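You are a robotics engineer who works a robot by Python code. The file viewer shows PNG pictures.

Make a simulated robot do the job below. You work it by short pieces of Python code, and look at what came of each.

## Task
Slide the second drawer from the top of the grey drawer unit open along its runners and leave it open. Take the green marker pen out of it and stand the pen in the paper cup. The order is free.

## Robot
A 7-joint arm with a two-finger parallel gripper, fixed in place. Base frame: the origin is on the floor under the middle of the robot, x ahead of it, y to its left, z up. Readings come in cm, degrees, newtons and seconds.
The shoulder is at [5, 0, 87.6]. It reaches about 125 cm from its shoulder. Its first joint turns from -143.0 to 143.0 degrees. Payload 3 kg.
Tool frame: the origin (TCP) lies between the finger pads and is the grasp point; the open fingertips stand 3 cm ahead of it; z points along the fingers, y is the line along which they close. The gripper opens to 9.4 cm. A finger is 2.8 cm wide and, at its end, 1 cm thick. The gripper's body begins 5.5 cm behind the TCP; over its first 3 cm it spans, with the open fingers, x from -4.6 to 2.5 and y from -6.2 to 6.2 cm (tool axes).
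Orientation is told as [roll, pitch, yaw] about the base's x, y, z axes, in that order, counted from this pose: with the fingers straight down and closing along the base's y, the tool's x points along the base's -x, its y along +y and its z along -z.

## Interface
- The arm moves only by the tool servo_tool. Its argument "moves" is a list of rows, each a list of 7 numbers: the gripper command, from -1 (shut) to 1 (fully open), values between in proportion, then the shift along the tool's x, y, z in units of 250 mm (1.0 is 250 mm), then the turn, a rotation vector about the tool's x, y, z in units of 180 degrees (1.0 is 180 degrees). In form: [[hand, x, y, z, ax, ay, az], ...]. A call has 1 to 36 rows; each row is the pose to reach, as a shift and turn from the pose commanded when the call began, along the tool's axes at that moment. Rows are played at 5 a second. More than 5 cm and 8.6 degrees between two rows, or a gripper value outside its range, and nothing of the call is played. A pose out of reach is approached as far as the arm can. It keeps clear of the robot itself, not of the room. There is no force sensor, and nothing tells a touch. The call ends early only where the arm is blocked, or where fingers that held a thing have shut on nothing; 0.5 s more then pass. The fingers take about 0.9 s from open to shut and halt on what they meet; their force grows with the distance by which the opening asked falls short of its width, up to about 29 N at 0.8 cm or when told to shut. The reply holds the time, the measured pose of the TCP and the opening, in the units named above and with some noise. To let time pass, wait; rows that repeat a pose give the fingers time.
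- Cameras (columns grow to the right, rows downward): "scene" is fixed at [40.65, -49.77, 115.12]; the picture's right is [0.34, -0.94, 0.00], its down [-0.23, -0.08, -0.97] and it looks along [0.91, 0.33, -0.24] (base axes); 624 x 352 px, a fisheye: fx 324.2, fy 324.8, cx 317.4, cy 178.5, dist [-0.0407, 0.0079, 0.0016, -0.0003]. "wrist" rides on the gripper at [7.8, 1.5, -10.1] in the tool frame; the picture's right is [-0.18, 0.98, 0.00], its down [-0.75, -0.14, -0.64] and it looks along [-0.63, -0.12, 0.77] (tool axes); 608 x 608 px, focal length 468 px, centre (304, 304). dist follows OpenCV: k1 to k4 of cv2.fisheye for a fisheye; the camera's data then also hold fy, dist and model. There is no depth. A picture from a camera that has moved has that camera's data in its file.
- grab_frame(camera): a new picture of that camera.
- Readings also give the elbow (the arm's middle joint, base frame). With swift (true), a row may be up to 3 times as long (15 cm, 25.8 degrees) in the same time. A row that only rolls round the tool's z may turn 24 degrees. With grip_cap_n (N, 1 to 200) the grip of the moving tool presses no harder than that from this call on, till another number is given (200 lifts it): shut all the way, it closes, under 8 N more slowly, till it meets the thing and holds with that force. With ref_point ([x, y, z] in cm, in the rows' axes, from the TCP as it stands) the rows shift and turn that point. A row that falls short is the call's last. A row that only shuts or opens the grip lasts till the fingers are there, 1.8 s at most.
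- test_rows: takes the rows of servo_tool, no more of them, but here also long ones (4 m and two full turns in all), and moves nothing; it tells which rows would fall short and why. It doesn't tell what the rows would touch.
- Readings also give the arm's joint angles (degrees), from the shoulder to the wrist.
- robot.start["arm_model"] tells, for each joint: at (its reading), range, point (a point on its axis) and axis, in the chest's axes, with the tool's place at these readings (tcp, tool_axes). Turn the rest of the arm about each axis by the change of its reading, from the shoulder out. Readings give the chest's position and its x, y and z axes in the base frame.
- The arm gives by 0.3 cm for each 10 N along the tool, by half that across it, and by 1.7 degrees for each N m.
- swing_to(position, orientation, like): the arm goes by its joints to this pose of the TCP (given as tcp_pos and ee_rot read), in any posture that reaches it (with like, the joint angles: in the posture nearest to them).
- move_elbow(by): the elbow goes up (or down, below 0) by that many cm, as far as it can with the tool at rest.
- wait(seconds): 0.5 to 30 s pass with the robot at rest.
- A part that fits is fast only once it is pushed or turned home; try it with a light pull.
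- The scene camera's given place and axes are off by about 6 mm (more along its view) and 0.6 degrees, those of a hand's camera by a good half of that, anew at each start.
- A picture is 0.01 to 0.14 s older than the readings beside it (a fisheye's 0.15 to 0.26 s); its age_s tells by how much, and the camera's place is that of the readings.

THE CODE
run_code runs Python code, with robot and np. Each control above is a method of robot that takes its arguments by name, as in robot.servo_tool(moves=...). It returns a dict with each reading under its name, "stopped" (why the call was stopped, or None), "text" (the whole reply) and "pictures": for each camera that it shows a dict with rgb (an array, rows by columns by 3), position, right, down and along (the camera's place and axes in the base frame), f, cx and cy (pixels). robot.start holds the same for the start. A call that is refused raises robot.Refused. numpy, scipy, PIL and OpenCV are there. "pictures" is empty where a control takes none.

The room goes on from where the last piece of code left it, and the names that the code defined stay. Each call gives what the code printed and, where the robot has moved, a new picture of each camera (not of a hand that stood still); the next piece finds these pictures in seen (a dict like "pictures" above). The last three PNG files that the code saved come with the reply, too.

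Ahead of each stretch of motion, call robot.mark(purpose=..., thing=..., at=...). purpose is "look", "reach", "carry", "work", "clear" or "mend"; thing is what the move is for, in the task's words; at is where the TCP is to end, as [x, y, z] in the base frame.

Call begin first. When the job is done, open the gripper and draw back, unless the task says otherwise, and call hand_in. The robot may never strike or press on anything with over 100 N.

Request:
begin()

```text
The code runs in /workdir/runs/start0.
time_s: 0.0
tcp_pos: [43.86, 9.79, 130.04]
ee_rot: [0.1, 0.0, 0.0]
gripper_width: 9.39
joint angles: [-9.0, -0.7, -2.9, 19.6, 5.9, 34.6, 10.2]
elbow: [17.44, 4.92, 155.57]
chest position: [-0.04, -0.03, 96.04]
chest axes: [[1.0, -0.0002, 0.0], [0.0002, 1.0, 0.0], [0.0, 0.0, 1.0]]
at 0 s; pictures: scene, wrist
```

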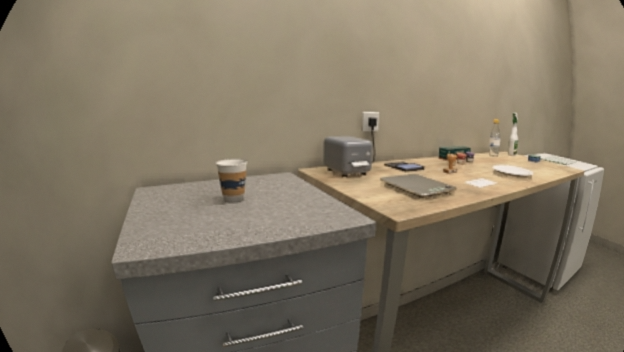

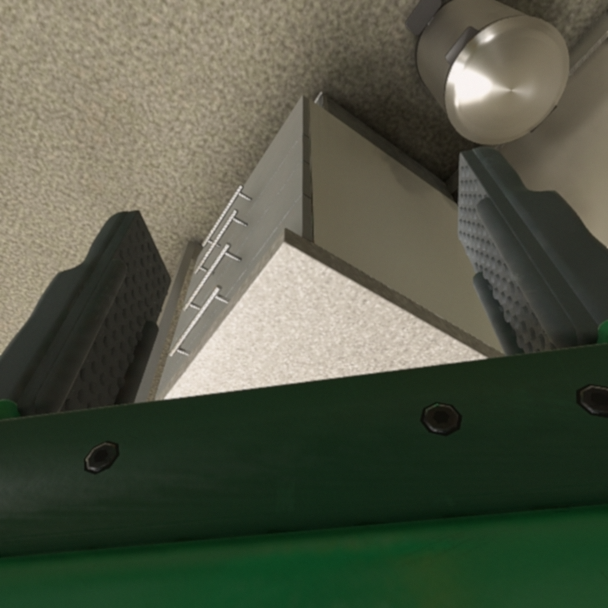

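```python
import cv2, json
from PIL import Image
s=robot.start
print(s.keys())
for k,v in s.items():
    if k not in('pictures',): print(k, v)
for k,p in s['pictures'].items():
    print(k,{a:b for a,b in p.items() if a!='rgb'})
def up(rgb,name,box=None,sc=3):
    im=Image.fromarray(np.asarray(rgb).astype('uint8'))
    if box: im=im.crop(box)
    im=im.resize((int(im.width*sc),int(im.height*sc)),Image.BICUBIC); im.save(name)
up(s['pictures']['scene']['rgb'],'a.png',(90,130,420,352),4)
up(s['pictures']['wrist']['rgb'],'b.png',(130,60,530,420),3)
```

```text
dict_keys(['stopped', 'text', 'time_s', 'tcp_pos', 'ee_rot', 'gripper_width', 'joint angles', 'elbow', 'chest position', 'chest axes', 'pictures', 'arm_model'])
stopped None
text time_s: 0.0
tcp_pos: [43.86, 9.79, 130.04]
ee_rot: [0.1, 0.0, 0.0]
gripper_width: 9.39
joint angles: [-9.0, -0.7, -2.9, 19.6, 5.9, 34.6, 10.2]
elbow: [17.44, 4.92, 155.57]
chest position: [-0.04, -0.03, 96.04]
chest axes: [[1.0, -0.0002, 0.0], [0.0002, 1.0, 0.0], [0.0, 0.0, 1.0]]
time_s 0.0
tcp_pos [43.86, 9.79, 130.04]
ee_rot [0.1, 0.0, 0.0]
gripper_width 9.39
joint angles [-9.0, -0.7, -2.9, 19.6, 5.9, 34.6, 10.2]
elbow [17.44, 4.92, 155.57]
chest position [-0.04, -0.03, 96.04]
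chest axes [[1.0, -0.0002, 0.0], [0.0002, 1.0, 0.0], [0.0, 0.0, 1.0]]
arm_model {'at': [-8.99, -0.72, -2.87, 19.61, 5.9, 34.56, 10.18], 'range': [[-141.0, 141.0], [-24.0, 37.0], [-36.0, 36.0], [-17.0, 37.0], [-164.0, 164.0], [-39.0, 39.0], [-172.0, 172.0]], 'point': [[5.0, 0.0, -8.48], [4.69, -0.05, 16.38], [4.01, 0.26, 32.73], [17.34, 5.04, 59.6], [25.17, 6.45, 61.53], [43.87, 9.8, 53.51], [43.87, 9.8, 47.51]], 'axis': [[0.0, 0.0, -1.0], [-0.4688, 2.9631, 0.0001], [1.974, 0.3123, 0.0757], [-0.6069, 3.9334, -0.3999], [0.9564, 0.1716, 0.2362], [-0.5298, 2.9529, -0.0001], [0.0, 0.0, -1.0]], 'slides': [False, False, False, False, False, False, False], 'tcp': [43.87, 9.8, 34.01], 'tool_axes': [[-1.0, 0.0002, 0.0], [0.0002, 1.0, 0.0], [0.0, 0.0, -1.0]]}
scene {'position': array([ 40.65, -49.77, 115.12]), 'right': array([ 0.3354, -0.9421,  0.    ]), 'down': array([-0.2275, -0.081 , -0.9704]), 'along': array([ 0.9142,  0.3255, -0.2415]), 'f': 324.2, 'cx': 317.4, 'cy': 178.5, 'fy': 324.8, 'dist': array([-0.0407,  0.0079,  0.0016, -0.0003]), 'model': 'fisheye', 'age_s': 0.187}
wrist {'position': array([ 36.28,  11.33, 140.26]), 'right': array([1.846e-01, 9.828e-01, 2.000e-04]), 'down': array([ 0.7532, -0.1416,  0.6423]), 'along': array([ 0.6313, -0.1184, -0.7665]), 'f': 468.4, 'cx': 304.0, 'cy': 304.0, 'age_s': 0.049}
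at 0 s; pictures: a.png, b.png
```

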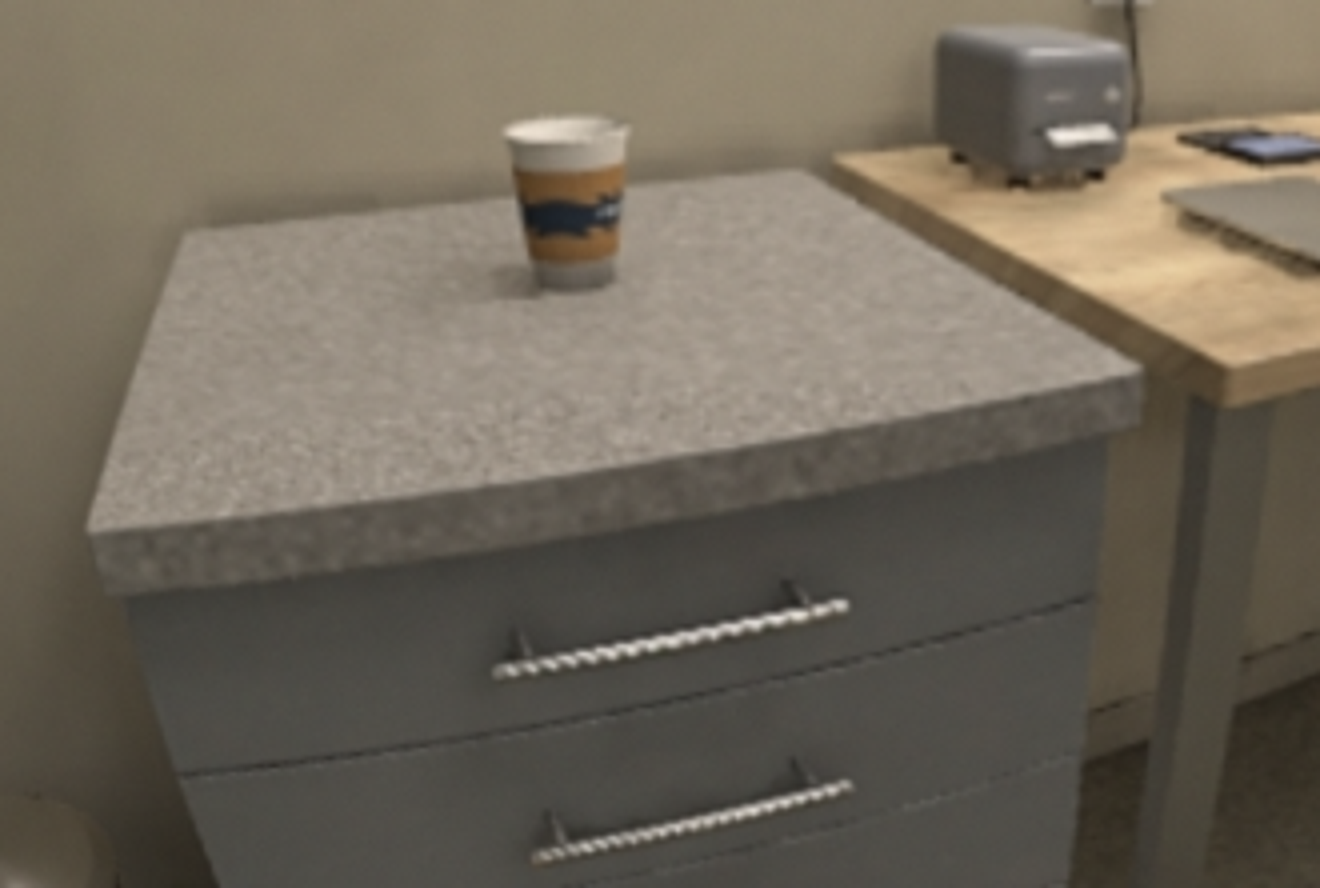

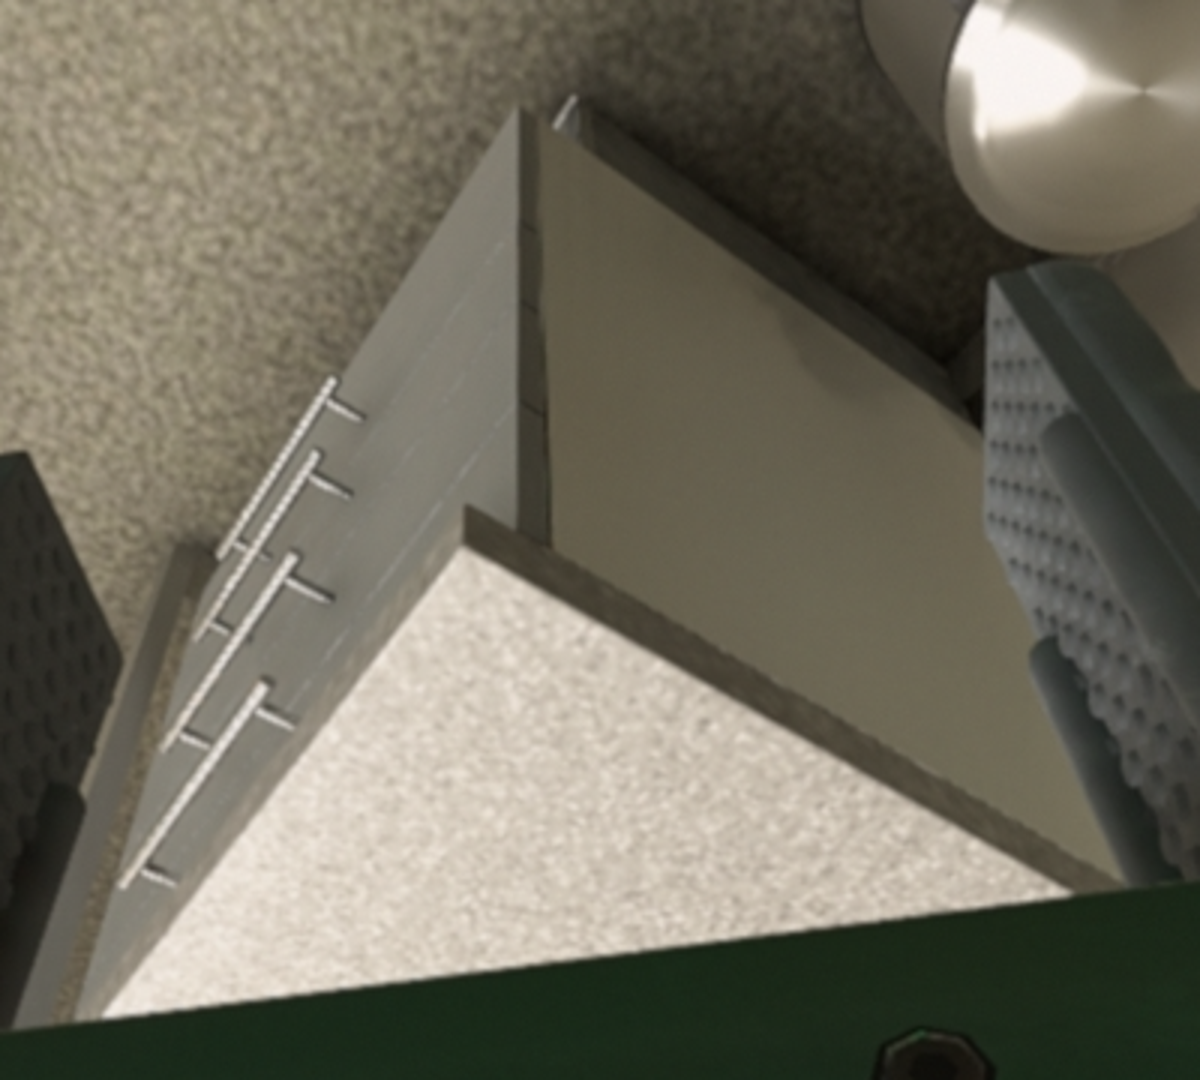

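```python
from scipy.spatial.transform import Rotation as Rot
np.set_printoptions(precision=2,suppress=True)
def ray(p,u,v):
    if p.get('model')=='fisheye':
        K=np.array([[p['f'],0,p['cx']],[0,p['fy'],p['cy']],[0,0,1]])
        x,y=cv2.fisheye.undistortPoints(np.array([[[u,v]]],float),K,np.array(p['dist'],float))[0,0]
    else:
        x,y=(u-p['cx'])/p['f'],(v-p['cy'])/p['f']
    d=x*np.array(p['right'])+y*np.array(p['down'])+np.array(p['along'])
    return np.array(p['position'],float),d/np.linalg.norm(d)
def proj(p,X):
    X=np.atleast_2d(np.array(X,float))-p['position']
    c=np.stack([X@p['right'],X@p['down'],X@p['along']],1)
    if p.get('model')=='fisheye':
        r=np.hypot(c[:,0],c[:,1]); th=np.arctan2(r,c[:,2]); k=p['dist']
        td=th*(1+k[0]*th**2+k[1]*th**4+k[2]*th**6+k[3]*th**8)
        return np.stack([p['cx']+p['f']*td*c[:,0]/r,p['cy']+p['fy']*td*c[:,1]/r],1)
    return np.stack([p['cx']+p['f']*c[:,0]/c[:,2],p['cy']+p['f']*c[:,1]/c[:,2]],1)
def tri(*rs):
    A=np.zeros((3,3));b=np.zeros(3)
    for o,d in rs:
        M=np.eye(3)-np.outer(d,d);A+=M;b+=M@o
    X=np.linalg.solve(A,b)
    return X,[round(float(np.linalg.norm(np.cross(X-o,d))),2) for o,d in rs]
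def onz(r,z):
    o,d=r; return o+d*(z-o[2])/d[2]
S0=s['pictures']['scene'];W0=s['pictures']['wrist']
sa=lambda u,v:ray(S0,90+u/4-.5,130+v/4-.5)
wb=lambda u,v:ray(W0,130+u/3-.5,60+v/3-.5)
P={}
for n,a,b in [('corner',(90,532),(465,547)),('cornerlow',(108,594),(467,505)),('h1L',(495,672),(267,685)),('h1R',(848,604),(122,885)),('h2L',(533,857),(294,557)),('h2R',(851,785),(163,750)),
  ('p1L',(517,630),(295,725)),('p1R',(788,582),(177,883)),('p2L',(553,814),(331,599)),('p2R',(798,760),(210,746)),('gap1L',(182,776),(520,404))]:
    X,e=tri(sa(*a),wb(*b));P[n]=X;print(n,X,e)
z=P['corner'][2]
for n,a in [('FL',(90,532)),('FR',(1142,368)),('BL',(187,234)),('BR',(803,170)),('cupbase front',(575,290))]:
    print(n,onz(sa(*a),z))
for b in [(465,547),(103,1015),(1070,893)]: print(onz(wb(*b),z))
```

```text
corner [69.63  2.4  87.08] [0.57, 0.57]
cornerlow [69.61  2.4  83.6 ] [0.63, 0.63]
h1L [ 82.48 -12.29  77.09] [0.35, 0.35]
h1R [ 96.15 -26.26  77.24] [0.19, 0.19]
h2L [ 82.32 -12.31  63.98] [0.37, 0.37]
h2R [ 96.03 -26.14  64.11] [0.22, 0.22]
p1L [ 85.55 -11.51  77.52] [0.55, 0.55]
p1R [ 96.37 -22.56  77.64] [0.28, 0.28]
p2L [ 86.29 -11.02  63.63] [0.51, 0.51]
p2R [ 96.11 -22.57  64.71] [0.46, 0.46]
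gap1L [71.77  4.5  69.86] [0.57, 0.57]
FL [70.43  2.88 87.08]
FR [111.74 -38.92  87.08]
BL [111.69  44.57  87.08]
BR [153.11   1.53  87.08]
cupbase front [112.85   1.26  87.08]
[68.97  2.56 87.08]
[ 96.88 -25.42  87.08]
[96.75 30.33 87.08]
at 0 s; pictures: none, as the robot has not moved
```

```python
from scipy.spatial.transform import Slerp
from scipy.interpolate import CubicSpline, PchipInterpolator
R0=np.diag([-1.,1,-1])
def e2R(e): return Rot.from_euler('xyz',e,degrees=True).as_matrix()@R0
def R2e(R): return Rot.from_matrix(R@R0.T).as_euler('xyz',degrees=True)
AM=s['arm_model'];CH=np.array(s['chest position'])
def fk(q):
    R=np.eye(3);t=np.zeros(3);pts=[]
    for i in range(7):
        p=np.array(AM['point'][i]);a=np.array(AM['axis'][i])
        pts.append(R@p+t+CH)
        Ri=Rot.from_rotvec(a*np.radians(q[i]-AM['at'][i])).as_matrix()
        t=R@(p-Ri@p)+t;R=R@Ri
    return R@np.array(AM['tcp'])+t+CH,R@np.array(AM['tool_axes']).T,np.array(pts)
cmd={'p':np.array([43.85,9.78,130.05]),'R':e2R([0,0,0]),'g':1.0}
def gcmd(w): return float(np.clip(w/9.4*2-1,-1,1))
def torows(poses,base=None):
    b=base or cmd
    return [[float(g)]+list(b['R'].T@(np.array(p)-b['p'])/25)+list(Rot.from_matrix(b['R'].T@R).as_rotvec()/np.pi) for p,R,g in poses]
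def test(poses):
    r=robot.test_rows(moves=torows(poses));print(r['text']);return r
def play(poses,**kw):
    r=robot.servo_tool(moves=torows(poses),**kw)
    print(r['text'])
    if r['stopped'] is None: cmd.update(p=np.array(poses[-1][0],float),R=poses[-1][1],g=poses[-1][2])
    else: print('STOPPED',r['stopped']); cmd.update(p=np.array(r['tcp_pos']),R=e2R(r['ee_rot']),g=poses[-1][2])
    return r
def frame(z,y):
    z=np.array(z,float);z/=np.linalg.norm(z);y=np.array(y,float);y-=z*(y@z);y/=np.linalg.norm(y)
    return np.stack([np.cross(y,z),y,z],1)
nin=np.array([1,1,0])/2**.5; tr=np.array([1,-1,0])/2**.5; UP=np.array([0,0,1.])
H=(P['h2L']+P['h2R'])/2;print(H)
for tilt in (0,15,25):
    a=np.radians(tilt);Rh=frame(nin*np.cos(a)-UP*np.sin(a),UP)
    print(tilt,R2e(Rh))
    test([(H-Rh[:,2]*14,Rh,0),(H-Rh[:,2]*1.5,Rh,0),(H-Rh[:,2]*1.5-nin*20,Rh,0),(H-Rh[:,2]*1.5-nin*40,Rh,0)])
```

```text
[ 89.17 -19.22  64.04]
0 [ 90.   0. -45.]
would fall short: row 4 (row 4: joint 2 at its end (1 is at the shoulder); short by 1.3 cm and 0.0 degrees; no clear posture reaches the last pose from here; it does with the tool turned by [-11.0, 11.0, 0.0] degrees about the base axes)
15 [ 75.   0. -45.]
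every row is in reach
25 [ 65.   0. -45.]
every row is in reach
at 0 s; pictures: scene, wrist
```

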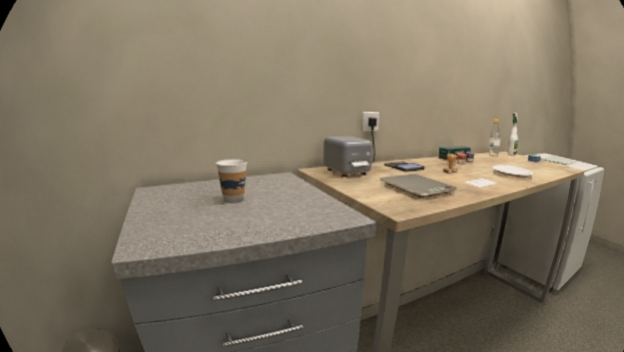

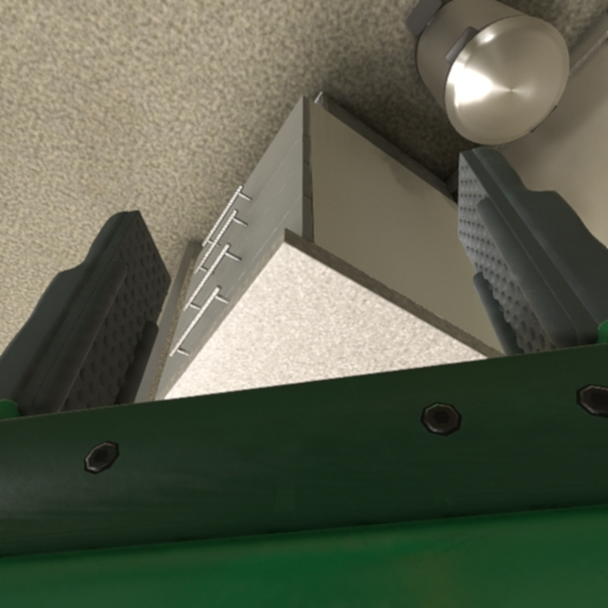

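```python
def path(wps,vmax=4.4,wmax=7.5,ramp=3,blend=0.35,start=None):
    """polyline with rounded corners, eased; wps: list of (p,R,g)"""
    st=start or (cmd['p'],cmd['R'],cmd['g'])
    W=[st]+list(wps)
    L=[max(np.linalg.norm(np.array(b[0])-a[0])/vmax,np.degrees(Rot.from_matrix(a[1].T@b[1]).magnitude())/wmax,1e-3) for a,b in zip(W[:-1],W[1:])]
    T=np.r_[0,np.cumsum(L)]
    sl=Slerp(T,Rot.from_matrix(np.array([w[1] for w in W])))
    Pp=np.array([list(w[0])+[w[2]] for w in W],float)
    def lin(t):
        t=min(max(t,0),T[-1]); return np.array([np.interp(t,T,Pp[:,k]) for k in range(4)]),sl(t)
    def mix(A,B,u): return A[0]*(1-u)+B[0]*u, A[1]*Rot.from_rotvec((A[1].inv()*B[1]).as_rotvec()*u)
    def at(t):
        for i in range(1,len(T)-1):
            h=blend*min(L[i-1],L[i])
            if h>0 and abs(t-T[i])<h:
                u=(t-T[i]+h)/(2*h);A,B,C=lin(T[i]-h),lin(T[i]),lin(T[i]+h)
                return mix(mix(A,B,u),mix(B,C,u),u)
        return lin(t)
    n=1
    while True:
        w=np.array([min(1,(i+.6)/ramp,(n-i-.4)/ramp) for i in range(n)])
        if w.sum()>=T[-1]: break
        n+=1
    ts=np.cumsum(w)/w.sum()*T[-1]
    out=[]
    for t in ts:
        v,r=at(t);out.append((v[:3],r.as_matrix(),float(np.clip(v[3],-1,1))))
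    return out
a=np.radians(18);Rh=frame(nin*np.cos(a)-UP*np.sin(a),UP)
pre=H-Rh[:,2]*11
ps=path([(pre,Rh,gcmd(4.6))]);print(len(ps))
t=test(ps)
if 'every row' in t['text']:
    robot.mark(purpose='reach',thing='handle of the second drawer',at=list(map(float,pre)))
    r=play(ps)
```

```text
22
every row is in reach
time_s: 5.1
tcp_pos: [81.76, -26.6, 67.41]
ee_rot: [71.9, 0.2, -44.7]
gripper_width: 4.69
joint angles: [15.5, 31.5, 16.7, 10.3, 76.1, 27.3, -45.0]
elbow: [50.31, -32.8, 94.94]
joints allow a turn about the tool's z of: [220.0, -140.0]
chest position: [-0.03, -0.03, 96.04]
chest axes: [[1.0, -0.0002, -0.0001], [0.0002, 1.0, 0.0], [0.0001, 0.0, 1.0]]
at 5 s; pictures: scene, wrist
```

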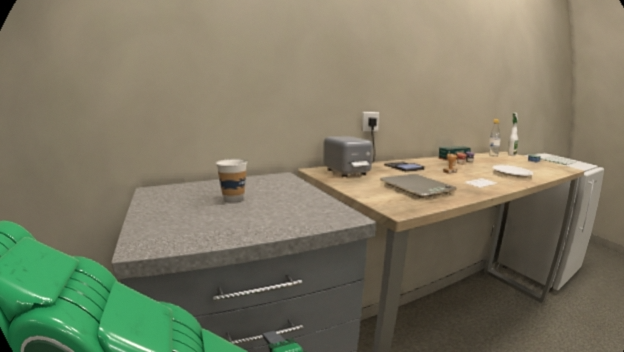

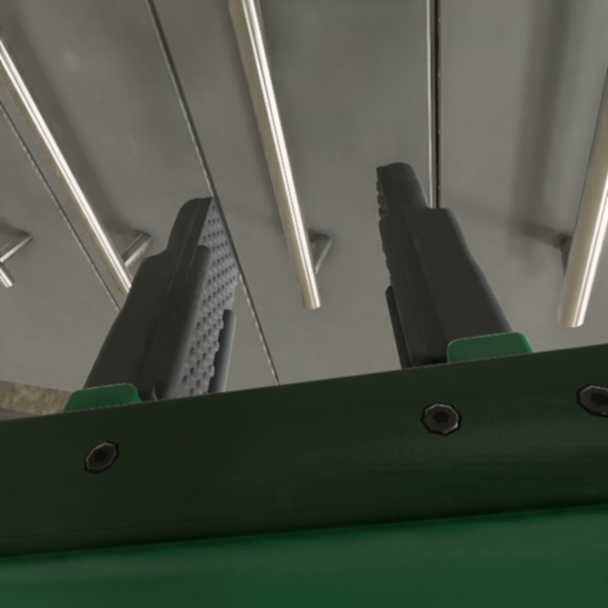

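```python
W1=seen['wrist'];S1=seen['scene']
print({a:b for a,b in W1.items() if a!='rgb'})
for n in ['h1L','h1R','h2L','h2R','p1R','p2R','p2L']: print(n,proj(W1,P[n]))
up(W1['rgb'],'a.png',(200,0,400,340),4)
up(W1['rgb'],'b.png',(408,0,608,340),4)
up(W1['rgb'],'c.png',(0,0,300,400),3)
```

```text
{'position': array([ 69.83, -27.63,  71.86]), 'right': array([0.34, 0.09, 0.93]), 'down': array([ 0.07, -1.  ,  0.06]), 'along': array([ 0.94,  0.05, -0.35]), 'f': 468.4, 'cx': 304.0, 'cy': 304.0, 'age_s': 0.038}
h1L [[ 764.7  -305.74]]
h1R [[596.09 323.48]]
h2L [[ 250.13 -153.41]]
h2R [[336.84 303.62]]
p1R [[608.58 249.27]]
p2R [[352.19 243.57]]
p2L [[289.55 -84.87]]
at 5 s; pictures: a.png, b.png, c.png
```

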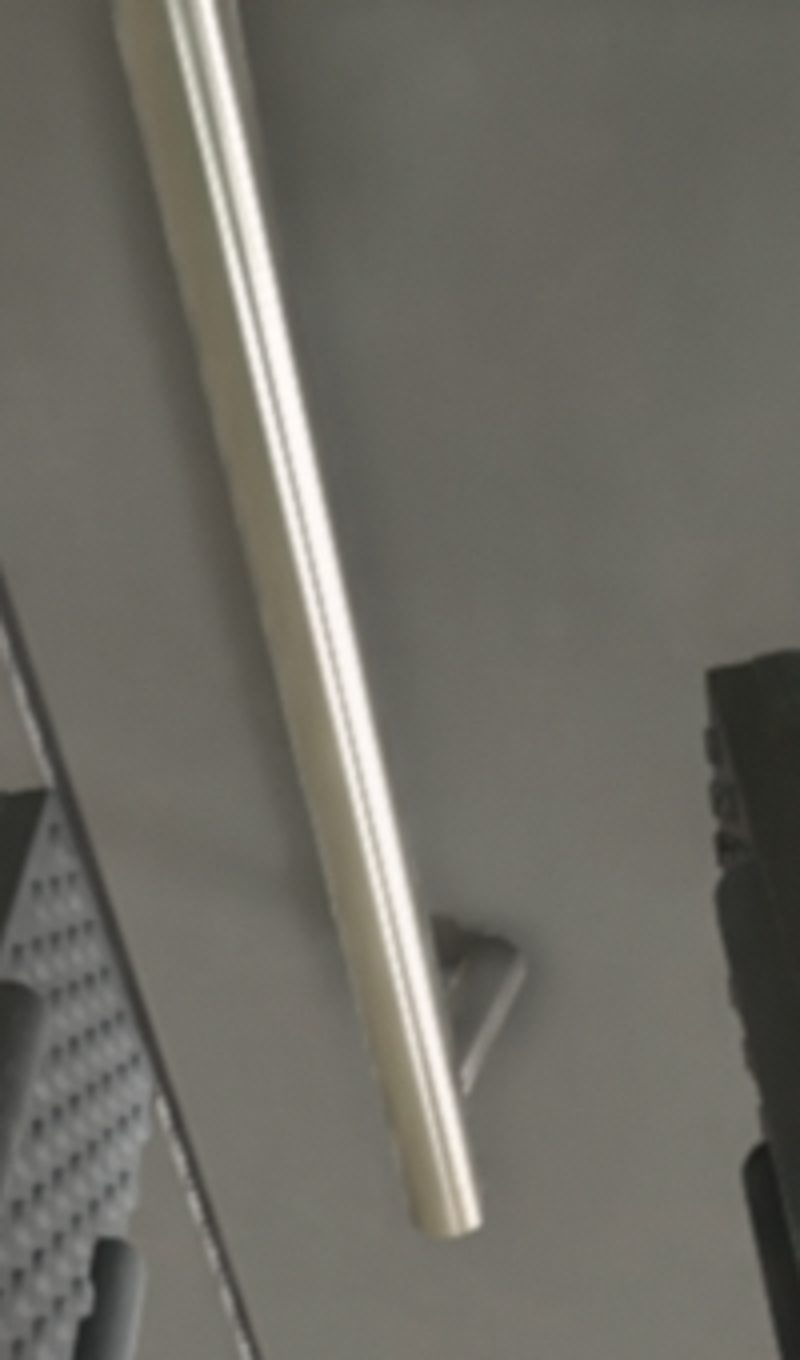

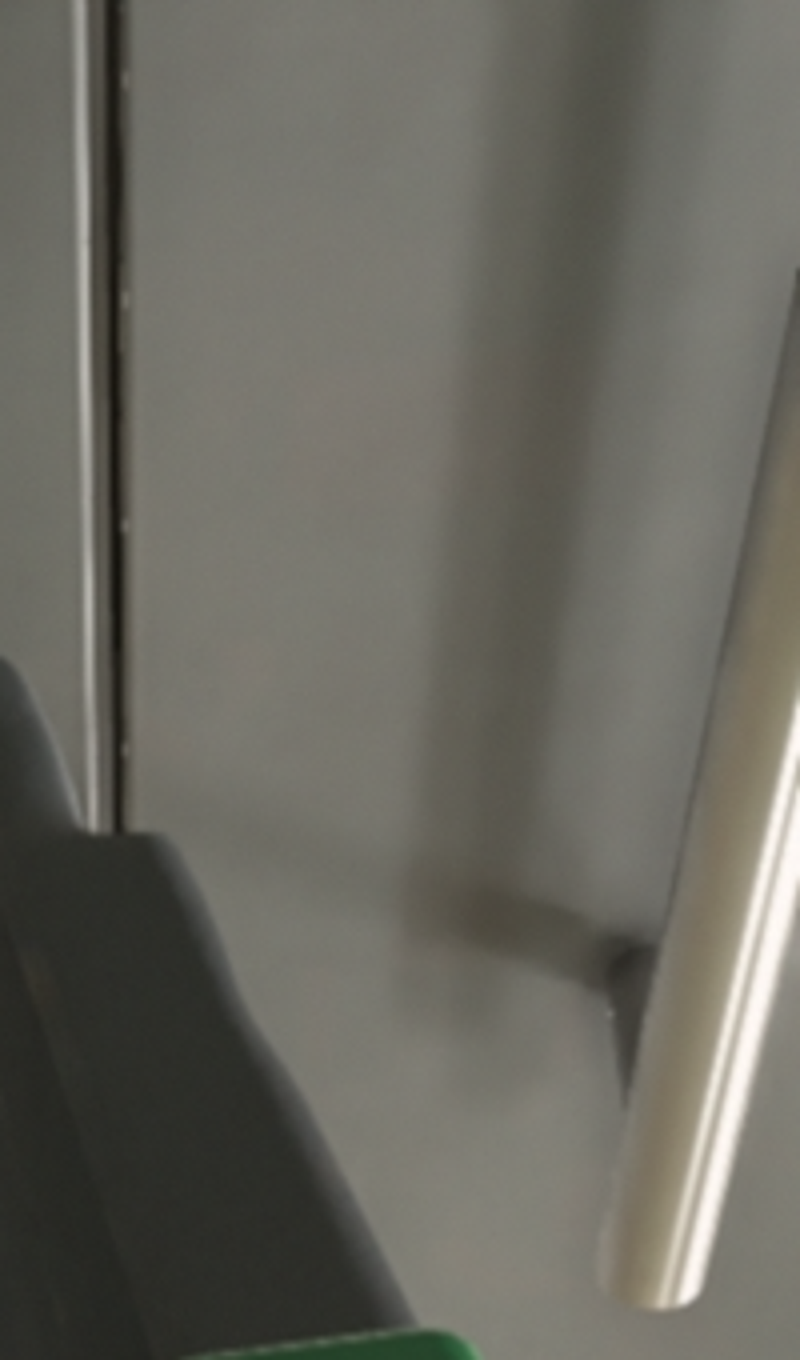

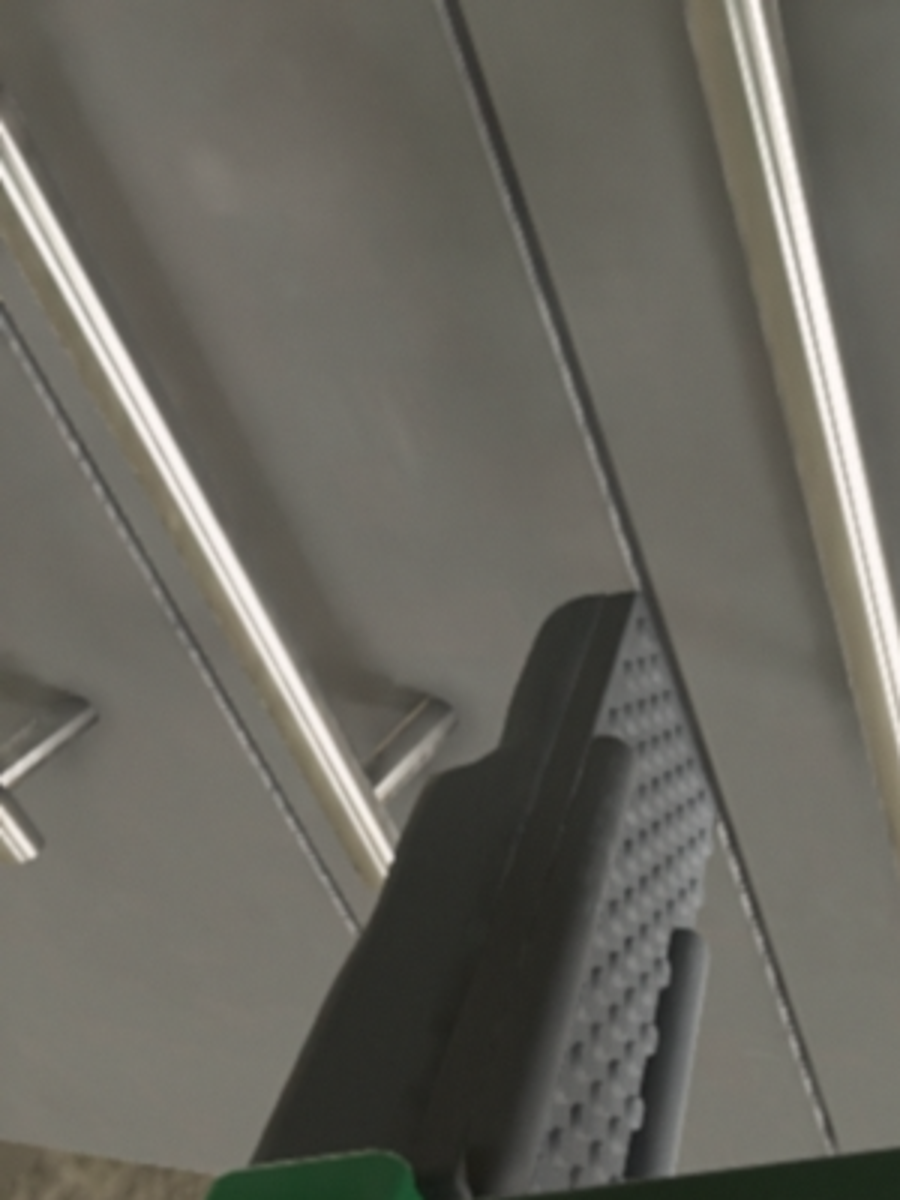

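```python
from scipy.optimize import least_squares
def corr(p,d):
    q=dict(p);A=np.stack([p['right'],p['down'],p['along']],1)
    q['position']=np.array(p['position'])+A@d[:3]
    A2=A@Rot.from_rotvec(np.radians(d[3:])).as_matrix()
    q['right'],q['down'],q['along']=A2.T
    return q
sA=lambda u,v:(90+u/4-.5,130+v/4-.5)
wB=lambda u,v:(130+u/3-.5,60+v/3-.5)
w1a=lambda u,v:(200+u/4-.5,v/4-.5)
w1b=lambda u,v:(408+u/4-.5,v/4-.5)
w1c=lambda u,v:(u/3-.5,v/3-.5)
names=['x','y','yaw','hl','pl','so','z1','z2','z3','z4','zt','wt','ot','dt','th','wf','zg1','zg2']
x0=np.r_[[89.2,-19.2,45,9.7,7.8,3.3,76,63,50,37,87,29.5,1.2,59,3.5,28.5,69.5,56.5],np.zeros(12)]
def model(x):
    m=dict(zip(names,x));a=np.radians(m['yaw']);n=np.array([np.cos(a),np.sin(a),0]);t=np.array([n[1],-n[0],0]);o=np.array([m['x'],m['y'],0])
    F=lambda a,b,z:o+t*a+n*b+UP*z
    Q={}
    for i in '1234':
        for sd,sg in (('L',-1),('R',1)):
            Q['h'+i+sd]=F(sg*m['hl'],0,m['z'+i]);Q['p'+i+sd]=F(sg*m['pl'],m['so'],m['z'+i])
    for sd,sg in (('L',-1),('R',1)):
        Q['F'+sd]=F(sg*m['wt'],m['ot'],m['zt']);Q['B'+sd]=F(sg*m['wt'],m['ot']+m['dt'],m['zt']);Q['f'+sd]=F(sg*m['wt'],m['ot'],m['zt']-m['th'])
        Q['g1'+sd]=F(sg*m['wf'],m['so'],m['zg1']);Q['g2'+sd]=F(sg*m['wf'],m['so'],m['zg2'])
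    return Q
obs=[(S0,n,sA(*u)) for n,u in dict(FL=(88,532),fL=(108,594),FR=(1142,368),fR=(1140,422),BL=(187,234),BR=(803,170),h1L=(497,672),h1R=(847,604),h2L=(535,857),h2R=(850,785),p1L=(517,632),p1R=(788,584),p2L=(553,816),p2R=(798,762),g1L=(182,776),g1R=(1094,598),g2R=(1081,755)).items()]
obs+=[(W0,n,wB(*u)) for n,u in dict(FL=(465,547),fL=(467,505),h1L=(266,686),h1R=(123,885),h2L=(293,558),h2R=(164,750),h3L=(316,454),h3R=(196,638),h4L=(333,381),h4R=(219,556),p1L=(295,725),p1R=(177,883),p2L=(331,599),p2R=(210,746),p3L=(352,494),p4L=(365,419),g1L=(520,404)).items()]
obs+=[(W1,'h2R',w1a(448,1222)),(W1,'p2R',w1a(500,955)),(W1,'h1R',w1b(650,1285)),(W1,'p3R',w1c(440,712)),(W1,'p4R',w1c(87,708)),(W1,'h4R',w1c(31,853))]
lines=[(W1,'h2L','h2R',w1a(180,30)),(W1,'h2L','h2R',w1a(312,620)),(W1,'h1L','h1R',w1b(742,850)),(W1,'g1L','g1R',w1b(105,20)),(W1,'g1L','g1R',w1b(112,800)),(W1,'g2L','g2R',w1c(448,10)),(W1,'g2L','g2R',w1c(828,1140))]
def res(x):
    Q=model(x);ds,dw=x[-12:-6],x[-6:];r=[]
    for p,n,u in obs:
        r+=list((proj(corr(p,ds if 'dist' in p else dw),Q[n])[0]-u)/0.8)
    for p,a,b,u in lines:
        A,B=proj(corr(p,dw),[(Q[a]+Q[b])/2,Q[b]]);d=(B-A)/np.linalg.norm(B-A);e=np.array(u)-A
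        r.append((d[0]*e[1]-d[1]*e[0])/1.0)
    r+=list(ds/[.6,.6,1,.6,.6,.6])+list(dw/[.3,.3,.4,.35,.35,.35])
    return np.array(r)
o=least_squares(res,x0,loss='soft_l1')
sd=np.sqrt(np.diag(np.linalg.inv(o.jac.T@o.jac)))
for n,v,e in zip(names,o.x,sd):print(n,round(v,2),round(e,2))
print(o.x[-12:-6],o.x[-6:]);print(o.fun.round(1))
up(S1['rgb'],'a.png',(230,310,330,352),10)
Rm=e2R(r['ee_rot']);pm=np.array(r['tcp_pos'])
for xx in(1.4,-1.4):
  for yy in (2.35,-2.35):
    X=pm+Rm@[xx,yy,3];print(xx,yy,proj(W1,X),proj(corr(W1,o.x[-6:]),X),proj(S1,X),proj(corr(S1,o.x[-12:-6]),X))
```

```text
x 89.4 0.4
y -19.11 0.19
yaw 44.84 0.27
hl 9.99 0.08
pl 7.92 0.08
so 3.7 0.08
z1 76.29 0.25
z2 62.73 0.26
z3 49.2 0.32
z4 37.54 0.39
zt 86.97 0.33
wt 29.88 0.2
ot 1.1 0.18
dt 57.65 0.97
th 3.6 0.17
wf 29.48 0.22
zg1 69.52 0.25
zg2 55.95 0.29
[-0.12 -0.   -1.74 -0.11  0.15 -0.29] [0.29 0.04 0.22 0.07 0.03 0.08]
[-0.1 -0.3 -0.9 -0.   0.3  0.2 -0.3  0.4  0.2  0.2 -0.3  0.3 -0.6  0.7
 -0.3  0.7 -0.6  0.2  0.1  0.3  1.1  0.   0.1 -0.4  0.2 -0.9 -0.3 -0.5
  0.4  0.1  0.7 -0.3  0.3 -0.9 -0.1  0.1  0.   0.1 -0.1 -2.  -0.7 -1.2
  0.8 -2.1 -0.7 -1.4  0.9 -1.2 -0.2 -0.6  0.6 -0.9  0.2  0.3  4.2  2.9
  4.3  1.3 -0.8  1.   4.8  1.9 -1.5  1.4 -1.2  1.6 -4.  -0.3  0.4 -1.8
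 -1.3  2.1 -0.8 -0.2  0.1  0.5  0.3 -0.1 -0.4 -0.2 -0.   0.4  1.5  0.1
 -0.1 -0.  -0.2 -0.2 -0.  -1.7 -0.2  0.2 -0.5  1.   0.1  0.6  0.2  0.1
  0.2]
1.4 2.35 [[374.51 178.39]] [[365.41 175.57]] [[264.05 341.86]] [[264.32 337.25]]
1.4 -2.35 [[222.02 204.45]] [[210.93 202.34]] [[268.2  360.69]] [[268.24 355.84]]
-1.4 2.35 [[381.71 255.56]] [[373.82 254.19]] [[276.89 338.74]] [[276.86 334.26]]
-1.4 -2.35 [[245.64 276.2 ]] [[236.15 275.35]] [[280.72 357.46]] [[280.48 352.74]]
at 5 s; pictures: a.png
```

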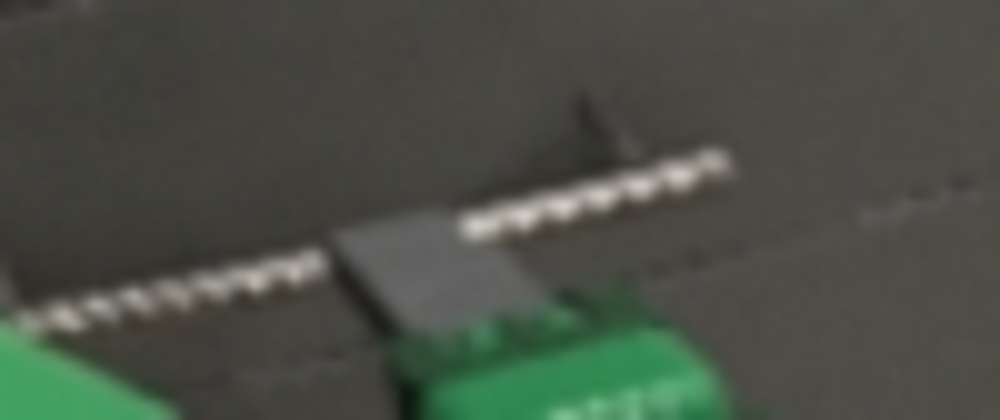

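```python
X0=o.x.copy();DS=o.x[-12:-6].copy();DW=o.x[-6:].copy();M=dict(zip(names,o.x))
a=np.radians(44.85);nin=np.array([np.cos(a),np.sin(a),0]);tr=np.array([nin[1],-nin[0],0])
H=np.array([M['x'],M['y'],M['z2']])
a=np.radians(18);Rh=frame(nin*np.cos(a)-UP*np.sin(a),UP)
G=H-Rh[:,2]*1.0
ps=path([(G-Rh[:,2]*5,Rh,gcmd(4.0)),(G,Rh,gcmd(3.4))],vmax=2.2,ramp=2)
ps.append((G,Rh,-1))
robot.mark(purpose='reach',thing='handle of the second drawer',at=list(map(float,G)))
r=play(ps)
```

```text
time_s: 7.5
tcp_pos: [88.53, -19.83, 62.84]
ee_rot: [72.0, 0.0, -45.3]
gripper_width: 1.14
joint angles: [13.9, 34.6, 11.8, 7.4, 85.9, 25.2, -40.1]
elbow: [54.55, -26.99, 88.77]
joints allow a turn about the tool's z of: [210.0, -140.0]
chest position: [-0.03, -0.03, 96.04]
chest axes: [[1.0, -0.0002, -0.0002], [0.0002, 1.0, 0.0], [0.0002, 0.0, 1.0]]
at 8 s; pictures: scene, wrist
```

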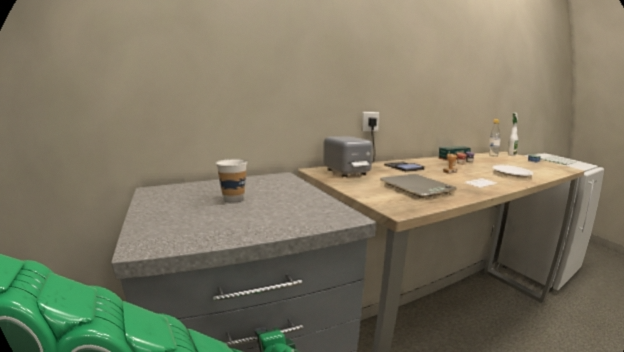

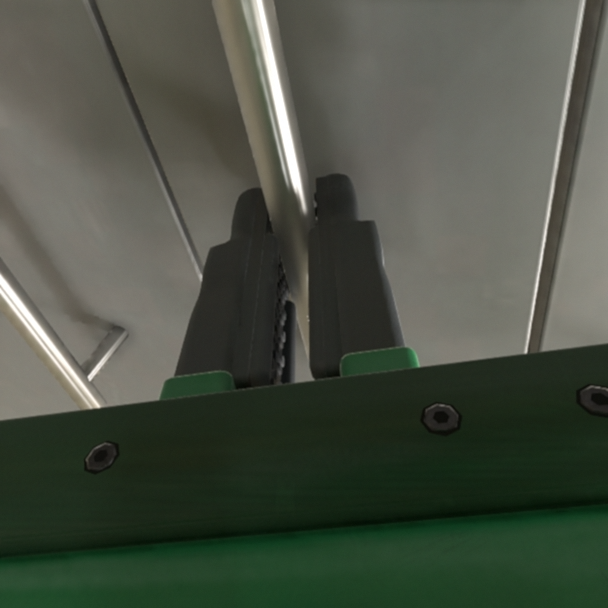

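```python
W2=seen['wrist']
G1=G-nin*30
ps=path([(G1,Rh,-1)],vmax=2.2,ramp=4);print(len(ps))
t=test(ps)
if 'every row' in t['text']:
    robot.mark(purpose='work',thing='second drawer from the top',at=list(map(float,G1)))
    r=play(ps);print(G1)
```

```text
18
every row is in reach
time_s: 11.6
tcp_pos: [67.66, -40.86, 62.9]
ee_rot: [72.0, 0.0, -45.1]
gripper_width: 1.14
joint angles: [33.9, 33.3, 14.6, 9.1, 68.3, 30.7, -49.2]
elbow: [39.68, -44.47, 91.13]
joints allow a turn about the tool's z of: [220.0, -130.0]
chest position: [-0.02, -0.04, 96.04]
chest axes: [[1.0, -0.0002, -0.0002], [0.0002, 1.0, 0.0001], [0.0002, -0.0001, 1.0]]
[ 67.45 -40.94  63.04]
at 12 s; pictures: scene, wrist
```

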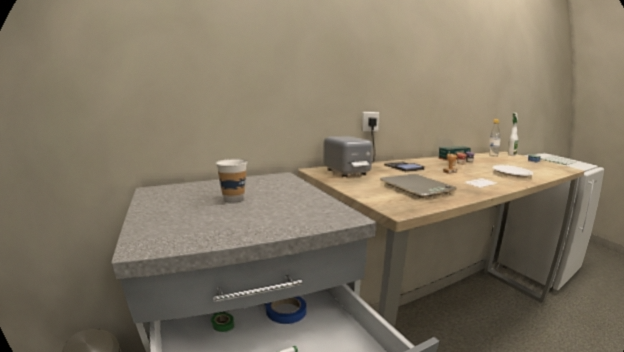

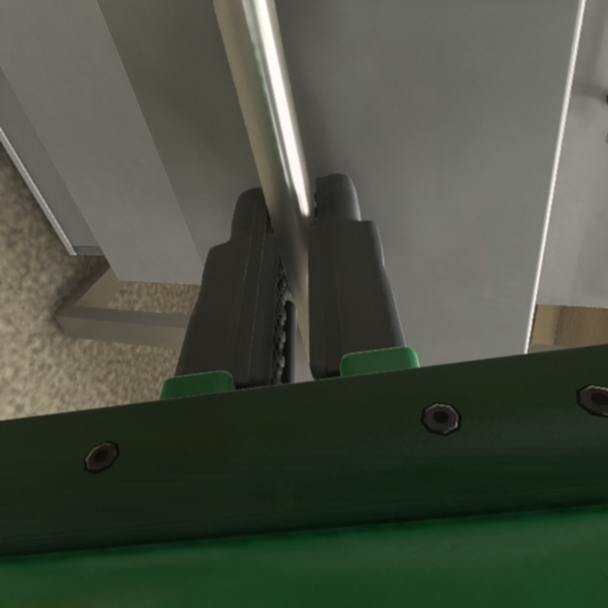

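```python
S3=seen['scene'];W3=seen['wrist']
up(S3['rgb'],'a.png',(130,270,450,352),4)
up(S3['rgb'],'b.png',(250,325,330,352),12)
O=np.array([H[0],H[1],0])
U=lambda X:np.array([(X-O)@tr,(X-O)@nin,X[2]])
FU=lambda a,b,z:O+tr*a+nin*b+UP*z
Sc=corr(S3,DS)
for n,u in dict(pen=(296,349),pen2=(281,351),green=(222,322),blue=(286,312)).items():
    for z in (58,59.5): print(n,U(onz(ray(Sc,*u),z)))
print(U(onz(ray(Sc,438,341),69.4)))
```

```text
pen [ 7.09 -2.73 58.  ]
pen [ 6.55 -4.16 59.5 ]
pen2 [ 3.43 -2.04 58.  ]
pen2 [ 2.99 -3.49 59.5 ]
green [-8.02 14.29 58.  ]
green [-8.16 12.42 59.5 ]
blue [10.38 12.83 58.  ]
blue [ 9.76 10.99 59.5 ]
[ 29.34 -25.94  69.4 ]
at 12 s; pictures: a.png, b.png
```

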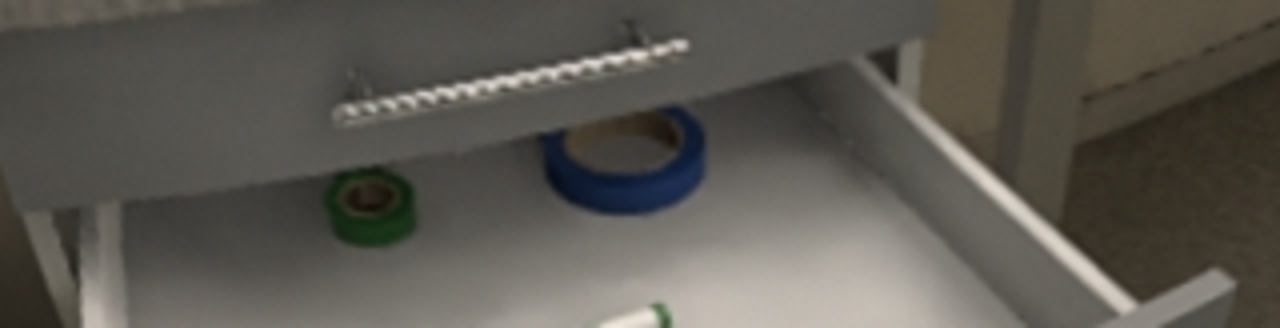

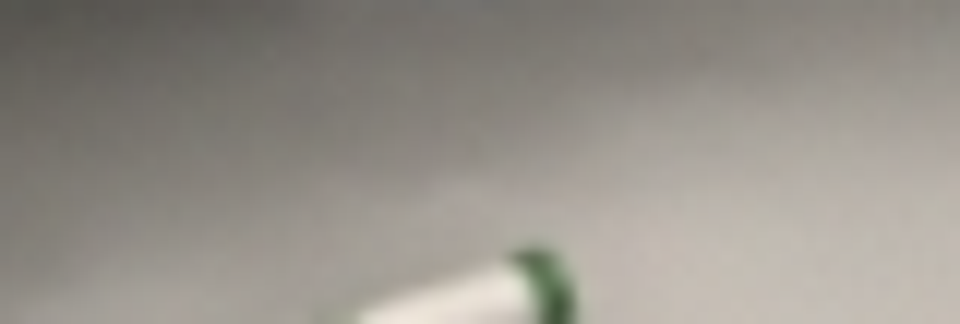

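```python
G2=G-nin*37
ps=path([(G2,Rh,-1)],vmax=1.2,ramp=2);print(len(ps))
t=test(ps)
if 'every row' in t['text']:
    robot.mark(purpose='work',thing='second drawer from the top',at=list(map(float,G2)))
    r=play(ps,grip_cap_n=18);print(G2)
```

```text
8
every row is in reach
time_s: 13.6
tcp_pos: [62.63, -45.77, 62.86]
ee_rot: [71.8, -0.1, -45.2]
gripper_width: 1.19
joint angles: [42.5, 33.6, 12.4, 8.3, 65.2, 31.7, -48.6]
elbow: [35.68, -48.09, 90.78]
joints allow a turn about the tool's z of: [220.0, -130.0]
chest position: [-0.02, -0.04, 96.04]
chest axes: [[1.0, -0.0002, -0.0002], [0.0002, 1.0, 0.0002], [0.0002, -0.0002, 1.0]]
[ 62.49 -45.88  63.04]
at 14 s; pictures: scene, wrist
```

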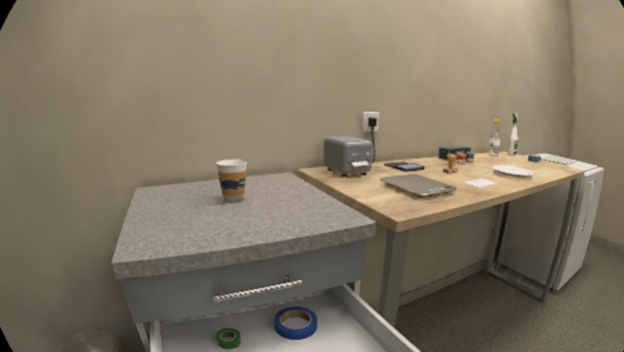

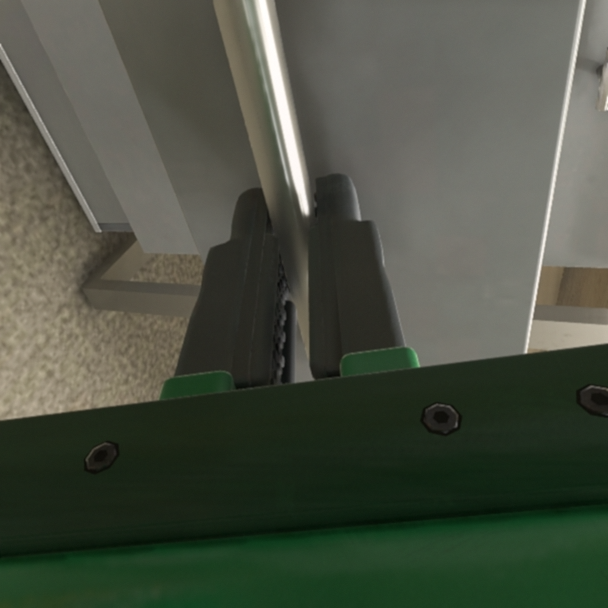

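```python
S4=seen['scene'];qnow=np.array(r['joint angles'])
ims=[robot.grab_frame(camera='scene')['pictures']['scene']['rgb'].astype(float) for i in range(6)]
Savg=np.mean(ims,0);up(Savg,'a.png',(205,150,265,210),16)
mag=np.array([np.linalg.norm(a) for a in AM['axis']])
def ik(q,p,R):
    q=np.array(q,float)
    for it in range(15):
        p0,R0_,_=fk(q);e=np.r_[p-p0,30*Rot.from_matrix(R@R0_.T).as_rotvec()]
        if np.linalg.norm(e)<.02:break
        J=np.zeros((6,7))
        for i in range(7):
            d=np.zeros(7);d[i]=.01/mag[i];p1,R1,_=fk(q+d);J[:,i]=np.r_[p1-p0,30*Rot.from_matrix(R1@R0_.T).as_rotvec()]/.01
        q+=J.T@np.linalg.solve(J@J.T+1e-3*np.eye(6),e)/mag
    return q
a=np.radians(30);Rp=frame(-UP*np.cos(a)-tr*np.sin(a),nin)
print(R2e(Rp))
sl=Slerp([0,1],Rot.from_matrix([Rh,Rp]));Rs=lambda u:sl(u).as_matrix()
Gp=FU(6.5,-10.5,60.5);prep=FU(13,-13,72)
g4=gcmd(4.6)
ps=[(G2,Rh,gcmd(3.4))]+path([(G2-Rh[:,2]*6.5,Rh,g4),(FU(2,-40,79),Rs(.25),g4),(FU(9,-24,79),Rs(.7),g4),(prep,Rp,g4)],start=(G2,Rh,gcmd(3.4)),blend=.45,vmax=4)
print(len(ps));test(ps)
q=qnow
for p,R,g in ps:
    q=ik(q,p,R);pts=fk(q)[2]
    seg=np.concatenate([np.linspace(a,b,10) for a,b in zip(pts[:-1],pts[1:])])
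    print(U(p),U(p+R[:,2]*3),q.round(0),pts[3],np.linalg.norm(seg-S0['position'],axis=1).min().round(1))
cup=np.array([114.5,2.5,87.])
for yaw in (0,-15,15):
    f=np.array([np.cos(np.radians(yaw)),np.sin(np.radians(yaw)),0])
    Rc=frame(f*np.cos(a)-UP*np.sin(a),np.cross(UP,f))
    test([ps[5],ps[10],ps[15],ps[-1],(Gp,Rp,0),(FU(6,-14,100),Rp,0),(cup+[-2,0,28],Rc,0),(cup+[-2,0,14],Rc,0)])
```

```text
[ -0.    30.   -45.15]
18
would fall short: row 12, 13, 14, 15, 16, 17, 18 (row 12: joint 6 at its end (1 is at the shoulder); short by 2.0 cm and 4.0 degrees; no clear posture reaches the last pose from here)
[ -0.   -37.95  63.04] [ -0.   -35.1   62.11] [ 47.  38.  14.  -8.  34.  35. -34.] [ 15.99 -29.94  82.35] 39.7
[ -0.   -38.67  63.27] [ -0.   -35.81  62.35] [ 93.  45. -24. -13. 107.  36.  12.] [ 24.46 -14.95  78.26] 28.2
[ -0.   -40.57  63.89] [ -0.   -37.72  62.97] [-38. 193.  25.  94. 184.  53. -44.] [ -9.07 -35.6   95.24] 54.1
[  0.07 -43.04  65.22] [  0.06 -40.2   64.27] [-998.   -5.  142.  -78.  246.   83. -636.] [ 32.04  -4.3  137.95] 48.1
[  0.45 -43.21  68.16] [  0.37 -40.43  67.04] [-2212.  -105.   414.   -28.  1036.   330. -1059.] [ 34.09  -2.82 107.4 ] 38.6
[  0.96 -42.16  71.72] [  0.79 -39.47  70.39] [-3589.    19.   181.   126.  2445.   342. -1350.] [ 47.43  -9.62 123.85] 35.5
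[  1.54 -40.94  75.03] [  1.27 -38.37  73.49] [-3541.    34.   179.    93.  2380.   334. -1269.] [ 25.86 -32.29  88.87] 30.2
[  2.36 -39.12  77.36] [  1.98 -36.71  75.61] [-3545.    31.   176.    95.  2377.   334. -1269.] [ 31.93 -31.77  95.4 ] 21.5
[  3.45 -36.68  78.68] [  2.93 -34.47  76.72] [-3547.    32.   181.    94.  2370.   333. -1263.] [ 28.94 -33.44  94.07] 21.6
[  4.78 -33.64  79.  ] [  4.13 -31.67  76.83] [-3566.    28.   179.    98.  2370.   334. -1250.] [ 41.57 -23.82 101.36] 24.8
[  6.2  -30.39  79.  ] [  5.4  -28.7   76.66] [-3767.   -10.   326.    13.  2684.   411. -1478.] [  0.49 -24.45 142.93] 53.3
[  7.6  -27.16  78.87] [  6.65 -25.76  76.39] [-3088.  -329.   299.   -71.  2359.   226. -1322.] [ 14.79 -20.44  97.42] 42.9
[  8.91 -23.99  78.18] [  7.82 -22.9   75.61] [-3027.  -259.   310.   -54.  2304.   147. -1337.] [ -7.25 -23.64 131.3 ] 48.5
[ 10.12 -20.89  76.91] [  8.9  -20.1   74.28] [-3625.  -320.   640.  -233.  2155.  -181. -1869.] [-12.91   1.91 104.1 ] 60.9
[ 11.24 -17.85  75.09] [  9.9  -17.36  72.44] [-4111.  -271.    98.  -423.  1764.  -402. -1946.] [ -6.12  -3.04 127.6 ] 46.6
[ 12.19 -15.22  73.41] [ 10.77 -15.    70.78] [-4435.  -173.   146.  -328.  2515.  -317. -1709.] [ -7.39 -32.34  93.34] 32.6
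[ 12.78 -13.61  72.39] [ 11.3  -13.55  69.78] [-3214.  -191.   876.  -502.  2389.  -338. -1854.] [19.5  15.36 75.96] 56.2
[ 13. -13.  72.] [ 11.5 -13.   69.4] [-2370.   -57.   542.  -193.  1892.   203. -2269.] [22.93 12.24 72.53] 61.2
would fall short: row 3, 4, 5, 6, 7, 8 (row 3: joint 6 at its end (1 is at the shoulder); short by 15.5 cm and 29.0 degrees; another posture of the arm reaches the last pose)
would fall short: row 3, 4, 5, 6, 7, 8 (row 3: joint 6 at its end (1 is at the shoulder); short by 15.5 cm and 29.0 degrees; no clear posture reaches the last pose from here; it does with the tool turned by [7.0, -2.0, 13.0] degrees about the base axes)
would fall short: row 3, 4, 5, 6, 7, 8 (row 3: joint 6 at its end (1 is at the shoulder); short by 15.5 cm and 29.0 degrees; no clear posture reaches the last pose from here; it does with the tool turned by [-7.0, -2.0, -13.0] degrees about the base axes)
at 14 s; pictures: scene, wrist, a.png
```

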